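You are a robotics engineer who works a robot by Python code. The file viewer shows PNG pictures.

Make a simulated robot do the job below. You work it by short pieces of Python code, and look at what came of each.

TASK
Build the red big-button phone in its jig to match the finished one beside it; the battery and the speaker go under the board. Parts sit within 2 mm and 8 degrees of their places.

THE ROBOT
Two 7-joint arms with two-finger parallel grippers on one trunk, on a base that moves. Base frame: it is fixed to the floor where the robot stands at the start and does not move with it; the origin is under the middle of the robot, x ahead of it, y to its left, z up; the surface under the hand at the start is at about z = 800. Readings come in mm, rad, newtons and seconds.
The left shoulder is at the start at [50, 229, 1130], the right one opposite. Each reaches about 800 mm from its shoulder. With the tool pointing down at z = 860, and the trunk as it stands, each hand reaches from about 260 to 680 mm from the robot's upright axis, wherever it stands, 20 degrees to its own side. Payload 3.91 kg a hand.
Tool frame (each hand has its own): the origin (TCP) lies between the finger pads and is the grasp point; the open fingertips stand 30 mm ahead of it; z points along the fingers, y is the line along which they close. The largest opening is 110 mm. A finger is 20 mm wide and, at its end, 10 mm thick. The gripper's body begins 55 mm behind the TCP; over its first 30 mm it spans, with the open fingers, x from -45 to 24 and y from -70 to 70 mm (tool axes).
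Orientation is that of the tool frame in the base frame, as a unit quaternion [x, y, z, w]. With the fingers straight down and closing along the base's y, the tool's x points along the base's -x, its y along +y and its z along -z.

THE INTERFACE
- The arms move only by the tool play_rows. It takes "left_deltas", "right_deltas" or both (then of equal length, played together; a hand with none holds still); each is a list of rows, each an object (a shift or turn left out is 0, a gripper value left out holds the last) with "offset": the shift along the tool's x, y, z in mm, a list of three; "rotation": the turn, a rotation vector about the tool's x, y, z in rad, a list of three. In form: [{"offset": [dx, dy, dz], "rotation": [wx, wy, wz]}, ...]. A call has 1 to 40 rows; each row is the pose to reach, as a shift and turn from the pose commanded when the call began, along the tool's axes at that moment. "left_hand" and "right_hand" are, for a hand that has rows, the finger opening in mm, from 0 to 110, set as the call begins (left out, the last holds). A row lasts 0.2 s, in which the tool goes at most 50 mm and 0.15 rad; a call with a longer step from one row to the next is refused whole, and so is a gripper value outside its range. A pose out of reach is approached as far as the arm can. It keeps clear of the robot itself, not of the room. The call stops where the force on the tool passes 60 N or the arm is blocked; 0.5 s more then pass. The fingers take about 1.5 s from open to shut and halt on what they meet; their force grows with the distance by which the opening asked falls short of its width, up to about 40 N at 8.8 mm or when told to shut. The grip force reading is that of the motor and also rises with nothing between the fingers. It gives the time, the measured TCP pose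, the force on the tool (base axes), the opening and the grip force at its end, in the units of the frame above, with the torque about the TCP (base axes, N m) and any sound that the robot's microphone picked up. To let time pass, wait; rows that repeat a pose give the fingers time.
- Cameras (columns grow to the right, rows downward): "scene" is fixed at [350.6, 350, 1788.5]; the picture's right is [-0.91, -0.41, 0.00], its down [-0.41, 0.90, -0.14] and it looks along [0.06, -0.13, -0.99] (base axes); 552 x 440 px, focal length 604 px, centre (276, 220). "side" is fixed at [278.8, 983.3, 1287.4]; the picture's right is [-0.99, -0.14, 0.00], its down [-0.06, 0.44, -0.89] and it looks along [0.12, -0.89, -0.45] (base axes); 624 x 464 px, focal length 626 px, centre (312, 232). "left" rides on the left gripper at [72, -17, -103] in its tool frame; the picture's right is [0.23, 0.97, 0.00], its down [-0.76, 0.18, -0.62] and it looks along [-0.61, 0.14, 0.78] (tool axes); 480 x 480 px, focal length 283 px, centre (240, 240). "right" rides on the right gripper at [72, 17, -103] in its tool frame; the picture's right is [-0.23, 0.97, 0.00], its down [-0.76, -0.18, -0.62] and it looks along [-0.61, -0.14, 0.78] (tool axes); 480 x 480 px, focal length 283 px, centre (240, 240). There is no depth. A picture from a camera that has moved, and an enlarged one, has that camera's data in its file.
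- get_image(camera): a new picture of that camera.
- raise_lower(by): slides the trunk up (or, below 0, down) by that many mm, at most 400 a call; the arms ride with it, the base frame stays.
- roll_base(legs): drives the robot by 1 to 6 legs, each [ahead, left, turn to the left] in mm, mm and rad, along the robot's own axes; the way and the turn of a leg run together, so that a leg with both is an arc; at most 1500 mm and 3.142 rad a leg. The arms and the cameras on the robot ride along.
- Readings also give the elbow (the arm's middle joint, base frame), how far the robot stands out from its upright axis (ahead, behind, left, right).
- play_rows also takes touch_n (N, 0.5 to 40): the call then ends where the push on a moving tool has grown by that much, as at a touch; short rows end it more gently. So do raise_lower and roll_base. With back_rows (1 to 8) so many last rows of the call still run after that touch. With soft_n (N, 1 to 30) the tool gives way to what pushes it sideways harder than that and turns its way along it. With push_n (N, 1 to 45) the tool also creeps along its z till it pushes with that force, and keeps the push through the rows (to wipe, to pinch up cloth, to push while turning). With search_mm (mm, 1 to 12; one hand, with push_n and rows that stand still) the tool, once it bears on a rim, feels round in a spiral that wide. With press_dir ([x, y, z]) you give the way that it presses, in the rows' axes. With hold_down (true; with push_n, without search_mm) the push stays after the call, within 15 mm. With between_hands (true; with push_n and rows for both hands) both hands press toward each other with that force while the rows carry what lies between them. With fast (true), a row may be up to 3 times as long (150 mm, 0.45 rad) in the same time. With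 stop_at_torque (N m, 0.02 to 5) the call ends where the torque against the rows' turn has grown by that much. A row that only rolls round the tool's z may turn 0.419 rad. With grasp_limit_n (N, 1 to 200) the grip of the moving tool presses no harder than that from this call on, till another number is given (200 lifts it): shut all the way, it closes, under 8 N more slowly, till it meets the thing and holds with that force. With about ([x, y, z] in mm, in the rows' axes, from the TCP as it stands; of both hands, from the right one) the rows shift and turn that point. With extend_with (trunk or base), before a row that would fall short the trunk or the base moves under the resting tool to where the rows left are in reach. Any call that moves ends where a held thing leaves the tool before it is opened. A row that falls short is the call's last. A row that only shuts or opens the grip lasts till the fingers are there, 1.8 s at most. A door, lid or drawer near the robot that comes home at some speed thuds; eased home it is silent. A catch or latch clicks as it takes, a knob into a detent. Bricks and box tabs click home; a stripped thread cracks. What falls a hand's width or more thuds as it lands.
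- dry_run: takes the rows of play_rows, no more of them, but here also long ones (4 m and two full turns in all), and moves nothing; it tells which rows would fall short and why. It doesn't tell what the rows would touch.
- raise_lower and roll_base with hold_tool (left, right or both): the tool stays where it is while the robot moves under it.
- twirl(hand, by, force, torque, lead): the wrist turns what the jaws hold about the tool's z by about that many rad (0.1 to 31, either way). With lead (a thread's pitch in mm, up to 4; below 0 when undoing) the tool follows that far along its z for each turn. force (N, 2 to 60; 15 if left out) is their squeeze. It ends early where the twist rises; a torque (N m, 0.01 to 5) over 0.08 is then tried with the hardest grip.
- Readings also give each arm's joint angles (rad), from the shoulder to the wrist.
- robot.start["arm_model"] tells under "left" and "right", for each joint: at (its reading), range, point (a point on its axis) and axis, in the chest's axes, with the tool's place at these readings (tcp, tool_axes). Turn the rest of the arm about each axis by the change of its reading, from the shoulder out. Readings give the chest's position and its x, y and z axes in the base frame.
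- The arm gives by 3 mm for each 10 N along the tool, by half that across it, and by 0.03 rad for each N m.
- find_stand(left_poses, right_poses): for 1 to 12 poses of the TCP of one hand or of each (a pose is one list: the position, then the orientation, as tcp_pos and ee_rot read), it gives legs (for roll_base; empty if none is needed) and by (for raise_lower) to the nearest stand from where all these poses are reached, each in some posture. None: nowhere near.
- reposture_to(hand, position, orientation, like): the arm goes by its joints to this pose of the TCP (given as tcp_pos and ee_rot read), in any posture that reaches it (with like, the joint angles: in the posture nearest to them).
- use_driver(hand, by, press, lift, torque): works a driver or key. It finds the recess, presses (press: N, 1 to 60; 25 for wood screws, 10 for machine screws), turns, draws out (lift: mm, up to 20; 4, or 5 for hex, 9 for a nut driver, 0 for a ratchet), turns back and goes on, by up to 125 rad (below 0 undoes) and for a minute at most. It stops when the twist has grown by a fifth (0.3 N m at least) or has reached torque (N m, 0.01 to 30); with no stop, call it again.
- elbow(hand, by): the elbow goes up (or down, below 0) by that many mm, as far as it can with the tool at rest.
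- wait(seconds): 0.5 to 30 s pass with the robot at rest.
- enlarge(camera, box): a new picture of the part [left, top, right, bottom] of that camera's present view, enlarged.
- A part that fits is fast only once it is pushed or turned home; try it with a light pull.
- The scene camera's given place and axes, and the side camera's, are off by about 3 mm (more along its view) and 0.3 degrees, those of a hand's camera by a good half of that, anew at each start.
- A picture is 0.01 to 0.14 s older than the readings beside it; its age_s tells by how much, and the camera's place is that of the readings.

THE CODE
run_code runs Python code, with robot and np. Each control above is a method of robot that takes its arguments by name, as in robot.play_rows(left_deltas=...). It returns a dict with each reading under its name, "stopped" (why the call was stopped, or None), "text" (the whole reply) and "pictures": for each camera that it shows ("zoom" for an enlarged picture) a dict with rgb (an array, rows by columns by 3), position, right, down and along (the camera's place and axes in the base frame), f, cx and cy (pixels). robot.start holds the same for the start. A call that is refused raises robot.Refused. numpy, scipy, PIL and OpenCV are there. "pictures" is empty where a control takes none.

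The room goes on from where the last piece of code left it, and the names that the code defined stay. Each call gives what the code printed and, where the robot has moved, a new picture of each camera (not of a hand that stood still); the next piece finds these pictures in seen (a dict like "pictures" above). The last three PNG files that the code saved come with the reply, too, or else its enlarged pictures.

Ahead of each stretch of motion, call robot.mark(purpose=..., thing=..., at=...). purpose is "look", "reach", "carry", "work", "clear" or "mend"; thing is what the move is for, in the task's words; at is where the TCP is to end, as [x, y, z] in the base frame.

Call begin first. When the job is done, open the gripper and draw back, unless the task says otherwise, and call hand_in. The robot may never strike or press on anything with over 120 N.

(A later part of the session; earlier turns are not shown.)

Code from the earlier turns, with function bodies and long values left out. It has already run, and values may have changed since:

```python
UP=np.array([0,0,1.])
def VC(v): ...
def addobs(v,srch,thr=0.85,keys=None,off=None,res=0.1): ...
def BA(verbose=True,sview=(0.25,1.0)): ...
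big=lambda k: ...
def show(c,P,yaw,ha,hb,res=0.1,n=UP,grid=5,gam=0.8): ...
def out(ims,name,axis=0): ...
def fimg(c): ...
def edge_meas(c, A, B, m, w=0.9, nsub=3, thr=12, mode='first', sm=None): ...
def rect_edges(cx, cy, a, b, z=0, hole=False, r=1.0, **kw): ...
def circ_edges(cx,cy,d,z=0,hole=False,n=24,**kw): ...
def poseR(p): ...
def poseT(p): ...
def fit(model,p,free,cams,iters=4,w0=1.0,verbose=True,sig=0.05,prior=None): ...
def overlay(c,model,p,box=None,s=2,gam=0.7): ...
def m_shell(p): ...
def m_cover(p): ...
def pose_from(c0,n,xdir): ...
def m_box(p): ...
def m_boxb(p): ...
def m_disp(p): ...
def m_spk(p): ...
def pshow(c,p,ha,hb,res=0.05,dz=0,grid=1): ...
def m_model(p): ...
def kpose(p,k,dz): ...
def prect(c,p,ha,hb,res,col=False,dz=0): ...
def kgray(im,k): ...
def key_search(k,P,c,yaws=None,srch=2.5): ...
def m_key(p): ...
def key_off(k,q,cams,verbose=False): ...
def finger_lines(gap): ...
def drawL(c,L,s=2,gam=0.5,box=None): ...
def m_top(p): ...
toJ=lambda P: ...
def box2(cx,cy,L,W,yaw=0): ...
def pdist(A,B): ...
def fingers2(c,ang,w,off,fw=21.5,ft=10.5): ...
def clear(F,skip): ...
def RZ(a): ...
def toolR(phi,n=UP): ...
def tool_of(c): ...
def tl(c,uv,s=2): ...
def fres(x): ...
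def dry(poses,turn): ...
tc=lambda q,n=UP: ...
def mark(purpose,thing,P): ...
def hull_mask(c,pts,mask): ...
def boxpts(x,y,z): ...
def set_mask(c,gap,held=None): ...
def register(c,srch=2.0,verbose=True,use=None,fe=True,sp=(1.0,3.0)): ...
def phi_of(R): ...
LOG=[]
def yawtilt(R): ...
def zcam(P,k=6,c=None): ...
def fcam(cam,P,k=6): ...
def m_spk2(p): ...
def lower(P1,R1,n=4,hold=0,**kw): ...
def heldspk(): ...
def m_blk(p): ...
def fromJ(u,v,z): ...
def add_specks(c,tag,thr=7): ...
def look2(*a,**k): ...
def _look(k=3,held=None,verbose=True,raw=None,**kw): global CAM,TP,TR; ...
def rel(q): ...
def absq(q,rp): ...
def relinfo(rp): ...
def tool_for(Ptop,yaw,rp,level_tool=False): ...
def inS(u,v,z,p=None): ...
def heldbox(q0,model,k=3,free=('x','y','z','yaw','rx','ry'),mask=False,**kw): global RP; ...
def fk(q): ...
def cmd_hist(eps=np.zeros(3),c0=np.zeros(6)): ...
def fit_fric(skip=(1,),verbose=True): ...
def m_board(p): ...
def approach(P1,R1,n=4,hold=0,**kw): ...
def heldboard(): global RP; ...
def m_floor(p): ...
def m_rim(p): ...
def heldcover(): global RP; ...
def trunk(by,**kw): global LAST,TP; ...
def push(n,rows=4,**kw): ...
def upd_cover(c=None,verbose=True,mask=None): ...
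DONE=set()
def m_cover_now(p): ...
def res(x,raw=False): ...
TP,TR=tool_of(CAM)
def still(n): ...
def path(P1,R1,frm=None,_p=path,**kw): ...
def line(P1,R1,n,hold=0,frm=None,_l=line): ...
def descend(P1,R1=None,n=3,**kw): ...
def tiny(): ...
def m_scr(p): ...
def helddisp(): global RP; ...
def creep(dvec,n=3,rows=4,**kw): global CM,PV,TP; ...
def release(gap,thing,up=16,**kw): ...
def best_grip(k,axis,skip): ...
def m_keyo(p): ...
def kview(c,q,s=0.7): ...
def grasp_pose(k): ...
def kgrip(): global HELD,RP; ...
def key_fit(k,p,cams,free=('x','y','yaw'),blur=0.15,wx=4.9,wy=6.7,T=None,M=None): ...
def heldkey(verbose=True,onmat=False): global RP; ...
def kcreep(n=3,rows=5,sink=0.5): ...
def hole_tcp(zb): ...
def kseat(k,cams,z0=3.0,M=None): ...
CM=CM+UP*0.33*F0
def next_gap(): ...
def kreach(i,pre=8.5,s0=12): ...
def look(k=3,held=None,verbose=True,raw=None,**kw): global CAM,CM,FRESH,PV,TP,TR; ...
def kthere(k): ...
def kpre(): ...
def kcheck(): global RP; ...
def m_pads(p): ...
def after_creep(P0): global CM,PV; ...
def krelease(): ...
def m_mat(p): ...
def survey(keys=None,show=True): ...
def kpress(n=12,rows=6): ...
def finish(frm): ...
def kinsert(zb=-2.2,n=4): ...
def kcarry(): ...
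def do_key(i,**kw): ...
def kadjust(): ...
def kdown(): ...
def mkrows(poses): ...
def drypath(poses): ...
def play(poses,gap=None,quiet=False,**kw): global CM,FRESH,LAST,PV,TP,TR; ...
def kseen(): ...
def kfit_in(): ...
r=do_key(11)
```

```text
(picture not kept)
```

```python
r=do_key(12)
print(r, DONE)
tiny()
```

```text
=== key 5
> 7 rows t=219.0 F=[0.2, 0.3, -0.2] gap=17.1 grip=0.0 q7=1.494  
  look 9/10 58/94 sd 0.02 off cmd [ 0.56  0.69 -0.72] rot [0.09 0.02 0.02] 
> 3 rows t=219.9 F=[0.0, 0.0, 0.4] gap=17.1 grip=0.0 q7=1.494  
  look 9/10 52/87 sd 0.02 off cmd [-0.21  0.65  0.71] rot [ 0.02 -0.01 -0.05] 
  key 5 ncc 0.99 moved [-0.01  0.06] in tool [ 0.2  -0.65 28.61] tilt [-0.05  0.1 ] yaw -90.03 depth 1.39
> 2 rows t=220.8 F=[-0.5, 1.3, -0.1] gap=10.9 grip=15.6 q7=1.494  
  key 5 ncc 0.97 in tool [-0.77  0.11 27.66] tilt [ 0.23 -0.05] yaw -89.63
> 14 rows t=224.1 F=[-0.9, -0.2, 0.7] gap=10.9 grip=15.1 q7=2.705  
  look 8/8 30/51 sd 0.03 off cmd [-0.65  1.51  0.2 ] rot [-0.01 -0.26  0.01] 
cover [ 0.37 -0.05] -0.12 36 30
  key 5 ncc 0.92 in tool [-0.76  0.11 27.66] tilt [ 0.23 -0.05] yaw -89.53 | off hole [-0.08  1.32  5.19] yaw -0.36 tips 9.10
> 4 rows t=225.0 F=[0.3, 0.6, 1.9] gap=10.8 grip=16.1 q7=2.714  
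  key 5 ncc 0.92 in tool [-0.76  0.11 27.66] tilt [ 0.23 -0.05] yaw -89.58 | off hole [-0.11 -0.06 -1.18] yaw -0.36 tips 2.72
> 5 rows t=226.6 F=[-0.5, 0.1, -0.1] gap=20.6 grip=0.0 q7=2.672  
> 6 rows t=228.0 F=[-1.9, 1.5, 11.4] gap=20.7 grip=0.6 q7=2.672  ['heard: snap']
  pressed 5: tips 2.35
True {'8', '*', '#', '6', '1', 'CALL', '5', '7', '4', '0', '2', 'END', '9'}
at 228 s; pictures: scene, left, side, a.png
```

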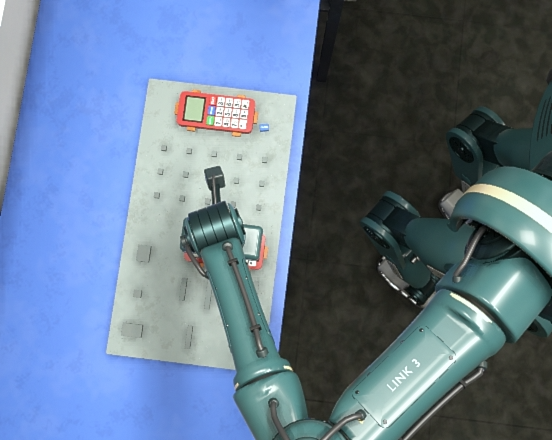

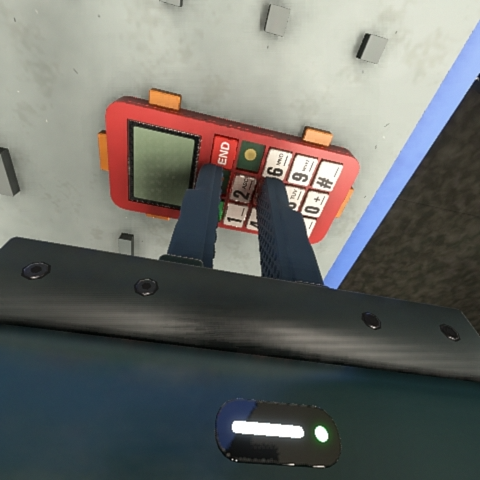

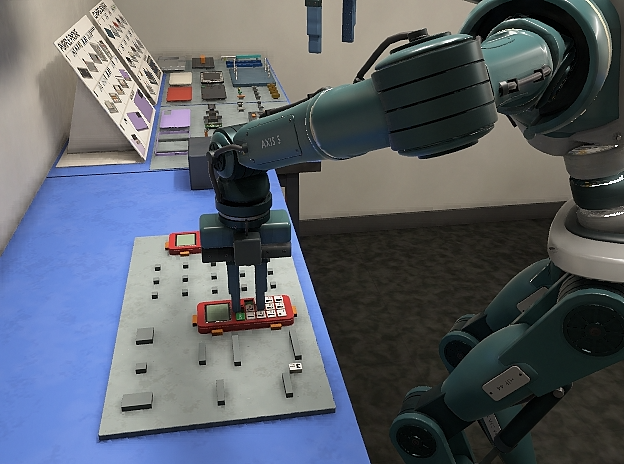

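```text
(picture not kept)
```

```python
r=do_key(13)
print(r, DONE)
tiny()
```

```text
=== key 3
> 8 rows t=229.9 F=[-0.4, 1.0, 0.2] gap=20.6 grip=0.0 q7=2.344  
  look 2/5 19/26 sd 0.05 off cmd [-0.61 -0.12  1.3 ] rot [ 0.21 -0.21  0.33] 
> 3 rows t=230.9 F=[0.1, 0.3, -0.1] gap=20.6 grip=0.0 q7=2.372  
  look 3/3 13/20 sd 0.06 off cmd [-1.35 -0.88 -1.02] rot [0.12 0.09 0.05] 
  key 3 ncc 0.97 moved [-0.08  0.03] in tool [-3.39 -1.4  26.9 ] tilt [-0.28 -0.2 ] yaw -179.49 depth 3.10
> 1 rows t=231.4 F=[0.0, -0.5, -0.2] gap=20.6 grip=0.1 q7=2.363  
  look 3/3 13/20 sd 0.06 off cmd [-0.74  0.65 -0.16] rot [ 0.02 -0.07  0.01] 
  key 3 ncc 0.97 moved [-0.08  0.02] in tool [-2.07 -0.35 27.95] tilt [-0.28 -0.27] yaw -179.51 depth 2.05
> 2 rows t=233.1 F=[-0.3, -0.3, 0.6] gap=14.2 grip=9.0 q7=2.367  
  key 3 ncc 0.97 in tool [-3.34  0.04 28.14] tilt [-0.35 -0.27] yaw -179.43
> 16 rows t=236.5 F=[-0.3, 0.4, -1.1] gap=14.2 grip=8.6 q7=1.147  
  look 10/12 65/101 sd 0.02 off cmd [-0.55 -1.23  0.5 ] rot [-0.11  0.09 -0.31] 
cover [-0.48 -0.19] -0.06 10 9
  key 3 ncc 0.98 in tool [-3.35  0.05 28.14] tilt [-0.35 -0.27] yaw -179.48 | off hole [-0.94 -1.06  5.49] yaw -0.83 tips 9.88
> 4 rows t=237.5 F=[-0.4, 1.4, 3.1] gap=14.2 grip=8.5 q7=1.148  
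  key 3 ncc 0.98 in tool [-3.35  0.05 28.14] tilt [-0.35 -0.27] yaw -179.47 | off hole [ 0.45 -0.73 -1.24] yaw -0.73 tips 3.15
> 5 rows t=239.1 F=[-1.0, -0.4, 0.6] gap=20.4 grip=0.1 q7=1.175  
> 6 rows t=240.5 F=[-0.8, -2.4, 10.9] gap=20.3 grip=0.1 q7=1.176  ['heard: snap']
  pressed 3: tips 2.35
True {'8', '*', '#', '6', '1', 'CALL', '5', '7', '3', '4', '0', '2', 'END', '9'}
at 241 s; pictures: scene, left, side, a.png
```

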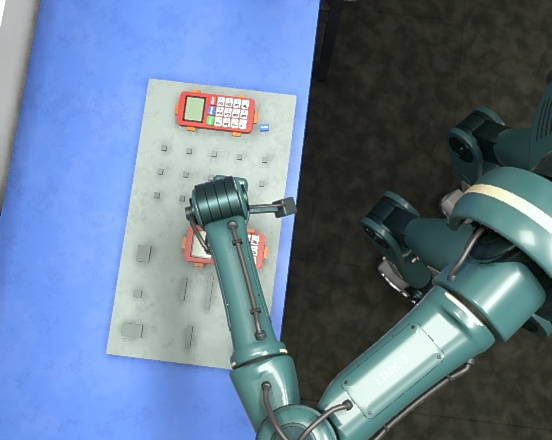

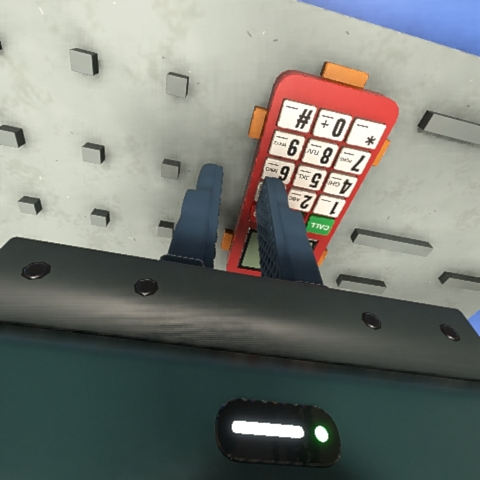

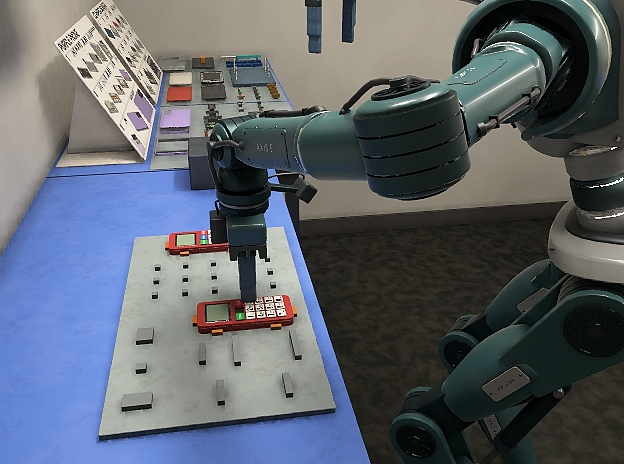

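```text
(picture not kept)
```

```python
r=do_key(14,pre=12)
print(r, DONE)
tiny()
```

```text
=== key MENU
> 9 rows t=242.6 F=[0.8, 0.8, -0.4] gap=17.3 grip=0.1 q7=1.663  
  look 0/4 31/43 sd 0.10 off cmd [ 0.01 -0.5  -0.32] rot [-0.47 -0.14 -0.12] 
> 3 rows t=243.5 F=[-0.4, 1.1, -0.2] gap=17.3 grip=0.1 q7=1.655  
  look 2/4 25/39 sd 0.12 off cmd [-0.84  0.53 -0.14] rot [ 0.22 -0.13  0.02] 
  key MENU ncc 0.97 moved [-0.3   0.57] in tool [-4.44 -0.04 27.77] tilt [-0.11 -0.34] yaw 89.86 depth 2.23
> 2 rows t=244.5 F=[0.2, -0.6, -0.1] gap=10.7 grip=16.5 q7=1.656  
  key MENU ncc 0.95 in tool [-4.68 -0.15 27.76] tilt [ 0.03 -0.31] yaw 89.60
> 18 rows t=248.4 F=[-0.3, 0.1, 0.1] gap=10.6 grip=16.3 q7=-0.527  
  look 10/11 38/53 sd 0.02 off cmd [ 0.45 -0.41 -0.04] rot [ 0.16 -0.03 -0.11] 
cover [-0.16 -0.22] -0.0 22 19
  key MENU ncc 0.96 in tool [-4.66 -0.16 27.76] tilt [ 0.03 -0.31] yaw 89.77 | off hole [-0.   -0.42  4.94] yaw 0.07 tips 8.96
> 4 rows t=249.6 F=[1.5, 1.2, 0.5] gap=10.6 grip=16.1 q7=-0.52  
  key MENU ncc 0.96 in tool [-4.69 -0.16 27.76] tilt [ 0.03 -0.31] yaw 89.78 | off hole [-0.54 -0.05 -1.38] yaw 0.16 tips 2.65
> 5 rows t=251.1 F=[0.2, 0.8, -0.6] gap=16.7 grip=0.0 q7=-0.545  
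> 6 rows t=252.5 F=[-1.2, 1.3, 12.6] gap=16.9 grip=1.3 q7=-0.545  ['heard: snap']
  pressed MENU: tips 2.34
True {'8', '*', '#', '6', '1', 'CALL', '5', '7', '3', '4', '0', '2', 'END', '9', 'MENU'}
at 253 s; pictures: scene, left, side, a.png
```

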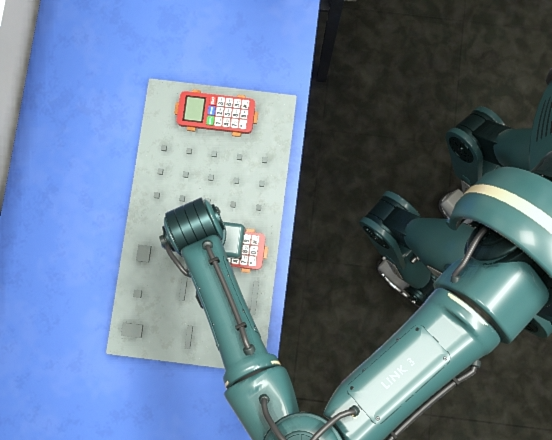

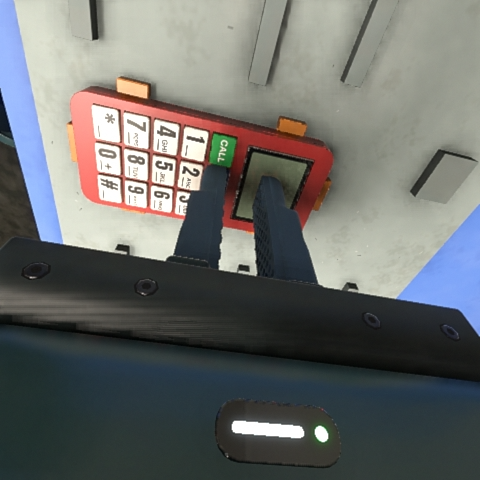

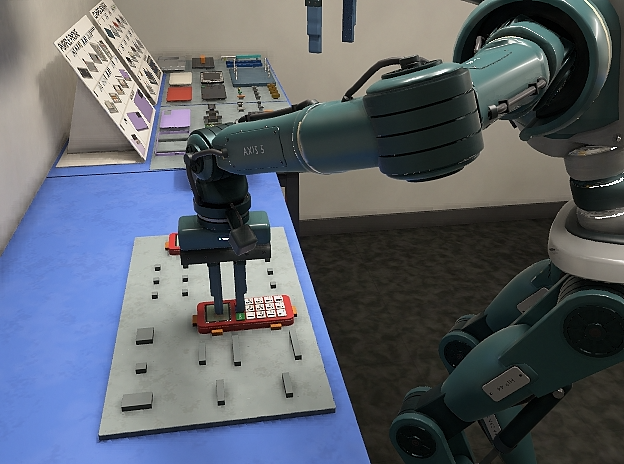

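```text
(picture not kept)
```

```python
import inspect
Pend=np.array([320.,220.,955.])
P1=CM+UP*32
ps1=line(P1,TR,3)
n=5
ps2=[]
for s in np.linspace(0,1,n+2)[1:]:
    e=0.5-0.5*np.cos(np.pi*s)
    e=0.5*e+0.5*s
    p=P1+(Pend-P1)*e
    p[2]=P1[2]+(Pend[2]-P1[2])*(1-(1-e)**2)
    ps2.append((p,TR))
print([round(float(np.linalg.norm(b[0]-a[0])),1) for a,b in zip([(P1,TR)]+ps2,ps2)])
t=drypath(ps1+ps2);print(t)
if t=='every row is in reach':
    mark('clear','phone',Pend)
    play(ps1)
    play(ps2,gap=80)
    res=survey()
```

```text
[26.7, 37.8, 42.2, 39.8, 32.2, 21.2]
left hand would fall short: row 8, 9 (row 8: joint 4 at its end (1 is at the shoulder); short by 14.0 mm and 0.0 rad; the last pose is in reach with the trunk moved by -150.0 mm; with extend_with the robot looks for a place from which the rows are in reach)
at 253 s; pictures: scene, side
```

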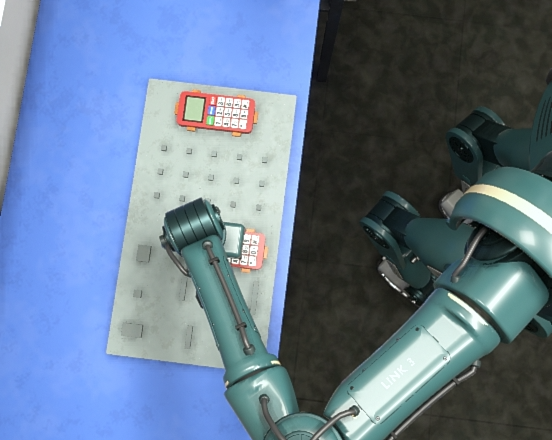

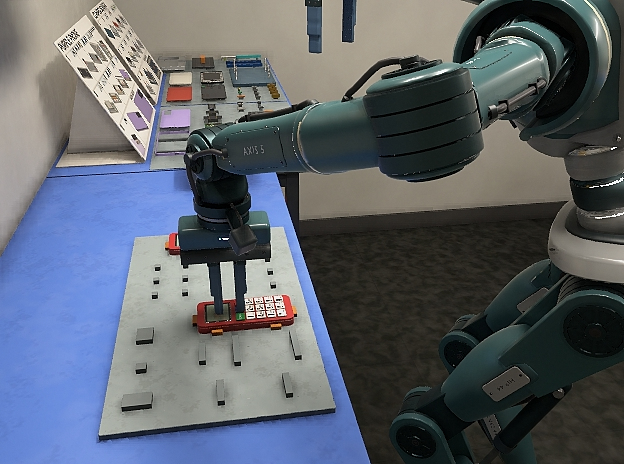

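```python
Pend=np.array([505.,440.,975.])
P1=CM+UP*32
ps1=line(P1,TR,3)
ps2=[]
for s in np.linspace(0,1,7)[1:]:
    e=0.5*(0.5-0.5*np.cos(np.pi*s))+0.5*s
    p=P1+(Pend-P1)*e
    p[2]=P1[2]+(Pend[2]-P1[2])*(1-(1-e)**2)
    ps2.append((p,TR))
print([round(float(np.linalg.norm(b[0]-a[0])),1) for a,b in zip([(P1,TR)]+ps2,ps2)])
t=drypath(ps1+ps2);print(t)
if t=='every row is in reach':
    mark('clear','phone',Pend)
    play(ps1)
    play(ps2,gap=80)
    res=survey()
```

```text
[26.0, 35.3, 36.8, 32.2, 24.7, 15.9]
every row is in reach
> 3 rows t=253.5 F=[-0.1, -0.6, -0.1] gap=16.6 grip=0.1 q7=-0.548  
> 6 rows t=255.2 F=[-0.4, 0.3, -0.1] gap=79.9 grip=0.0 q7=-1.058  
cover z -0.4 [-0.3  -0.42] 53
display [ 0.02 -0.15 -0.11] yaw 0.04 40
   CALL ncc 0.98 [-0.04 -0.05  2.39] yaw 0.2
   MENU ncc 0.97 [-0.12 -0.05  2.4 ] yaw 0.1
   END ncc 0.98 [-0.19 -0.04  2.4 ] yaw 0.1
   1 ncc 0.99 [-0.04  0.02  2.41] yaw -1.2
   2 ncc 0.98 [-0.1   0.01  2.4 ] yaw -1.2
   3 ncc 0.98 [-0.18  0.01  2.4 ] yaw 0.1
   4 ncc 0.98 [-0.03  0.07  2.39] yaw -0.3
   5 ncc 0.98 [-0.11  0.07  2.4 ] yaw 0.2
   6 ncc 0.98 [-0.17  0.08  2.39] yaw 0.0
   7 ncc 0.98 [-0.03  0.12  2.4 ] yaw 0.3
   8 ncc 0.98 [-0.1   0.13  2.39] yaw -0.1
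   9 ncc 0.98 [-0.17  0.13  2.4 ] yaw 0.1
   * ncc 0.99 [-0.03  0.18  2.4 ] yaw 1.2
   0 ncc 0.99 [-0.11  0.18  2.4 ] yaw 0.6
   # ncc 0.98 [-0.17  0.18  2.37] yaw 0.6
at 255 s; pictures: scene, left, side, a.png
```

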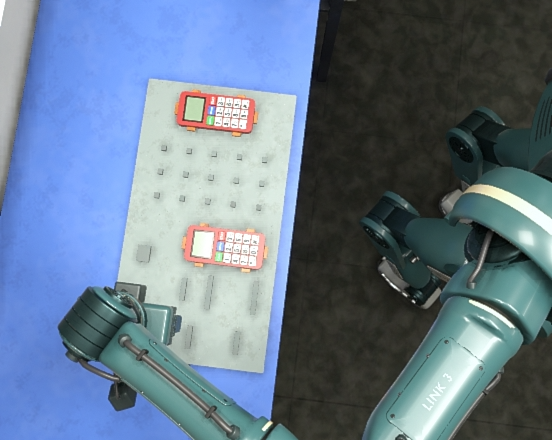

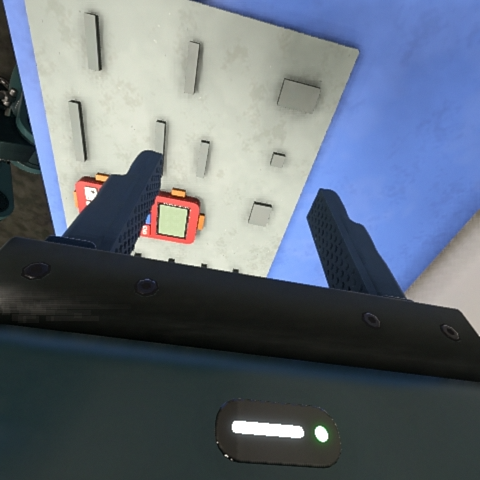

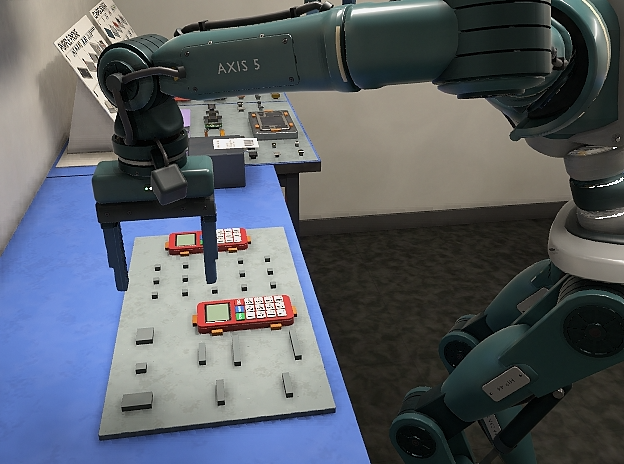

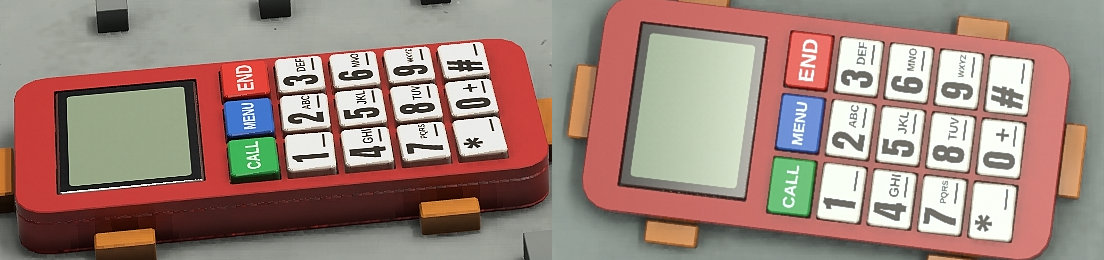

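```python
for i,l in enumerate(LOG):
    h=l['r'].get('heard')
    if h: print(i,l['r']['clock'],h)
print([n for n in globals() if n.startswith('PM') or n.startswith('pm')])
a=robot.enlarge(camera='scene',box=[170,75,266,151])['pictures']['zoom']['rgb']
b=robot.enlarge(camera='scene',box=[177,209,273,285])['pictures']['zoom']['rgb']
c=robot.enlarge(camera='side',box=[156,205,260,282])['pictures']['zoom']['rgb']
d=robot.enlarge(camera='side',box=[188,272,304,358])['pictures']['zoom']['rgb']
from PIL import Image
Image.fromarray(np.hstack([a,b])).save('cmp1.png')
h=min(c.shape[0],d.shape[0])
Image.fromarray(np.hstack([c[:h],d[:h]])).save('cmp2.png')
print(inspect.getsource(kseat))
```

```text
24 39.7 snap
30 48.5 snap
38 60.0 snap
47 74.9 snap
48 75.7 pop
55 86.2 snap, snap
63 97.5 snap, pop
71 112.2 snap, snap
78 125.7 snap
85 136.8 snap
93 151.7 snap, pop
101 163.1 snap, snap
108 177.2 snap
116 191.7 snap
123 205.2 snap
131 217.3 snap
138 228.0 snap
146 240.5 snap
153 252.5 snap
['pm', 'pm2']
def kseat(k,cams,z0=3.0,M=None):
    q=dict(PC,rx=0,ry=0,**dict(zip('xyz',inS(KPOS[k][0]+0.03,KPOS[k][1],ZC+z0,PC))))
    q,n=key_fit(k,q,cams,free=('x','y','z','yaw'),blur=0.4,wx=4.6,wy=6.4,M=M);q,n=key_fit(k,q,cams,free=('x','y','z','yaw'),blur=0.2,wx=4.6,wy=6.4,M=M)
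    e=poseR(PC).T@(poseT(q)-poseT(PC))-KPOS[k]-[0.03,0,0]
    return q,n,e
at 255 s; pictures: cmp1.png, cmp2.png
```

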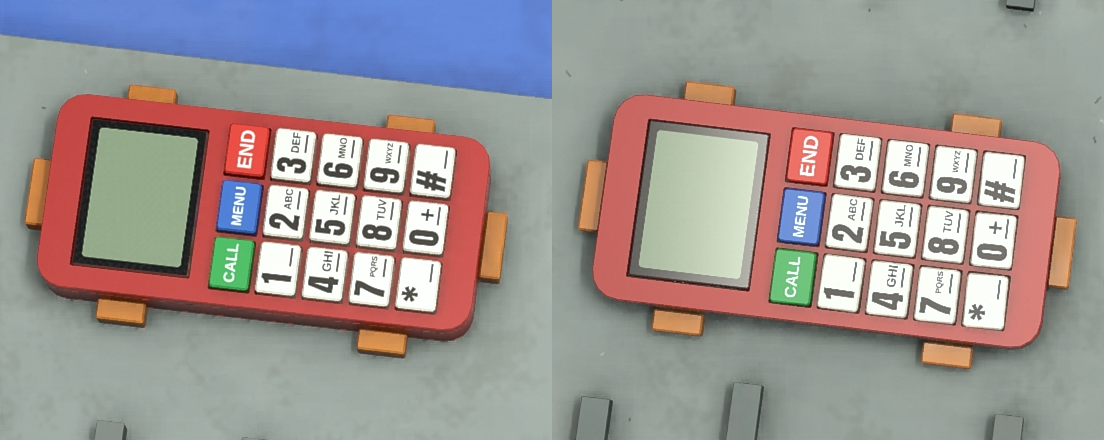

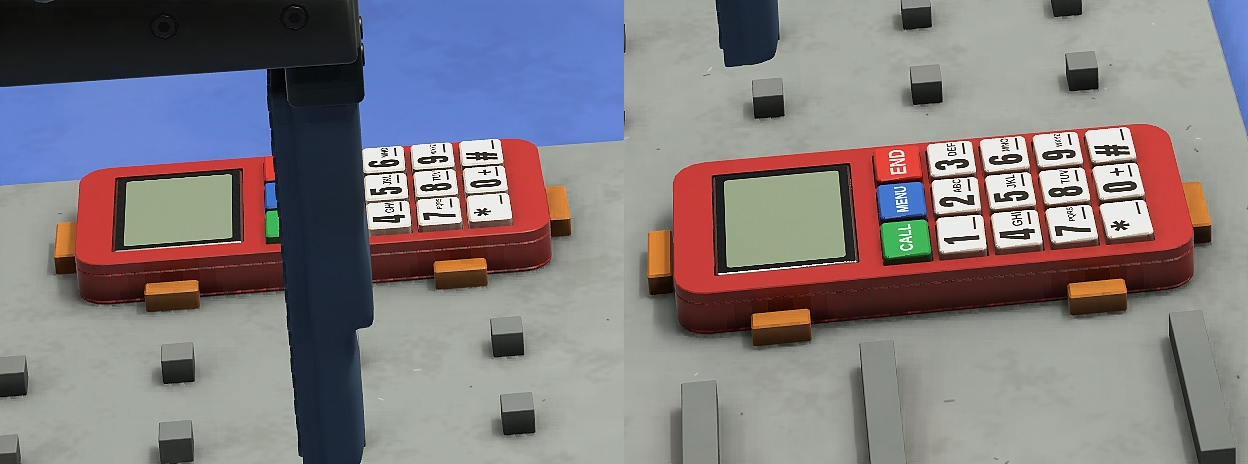

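Request:
hand_in()

```text
Handed in.
```

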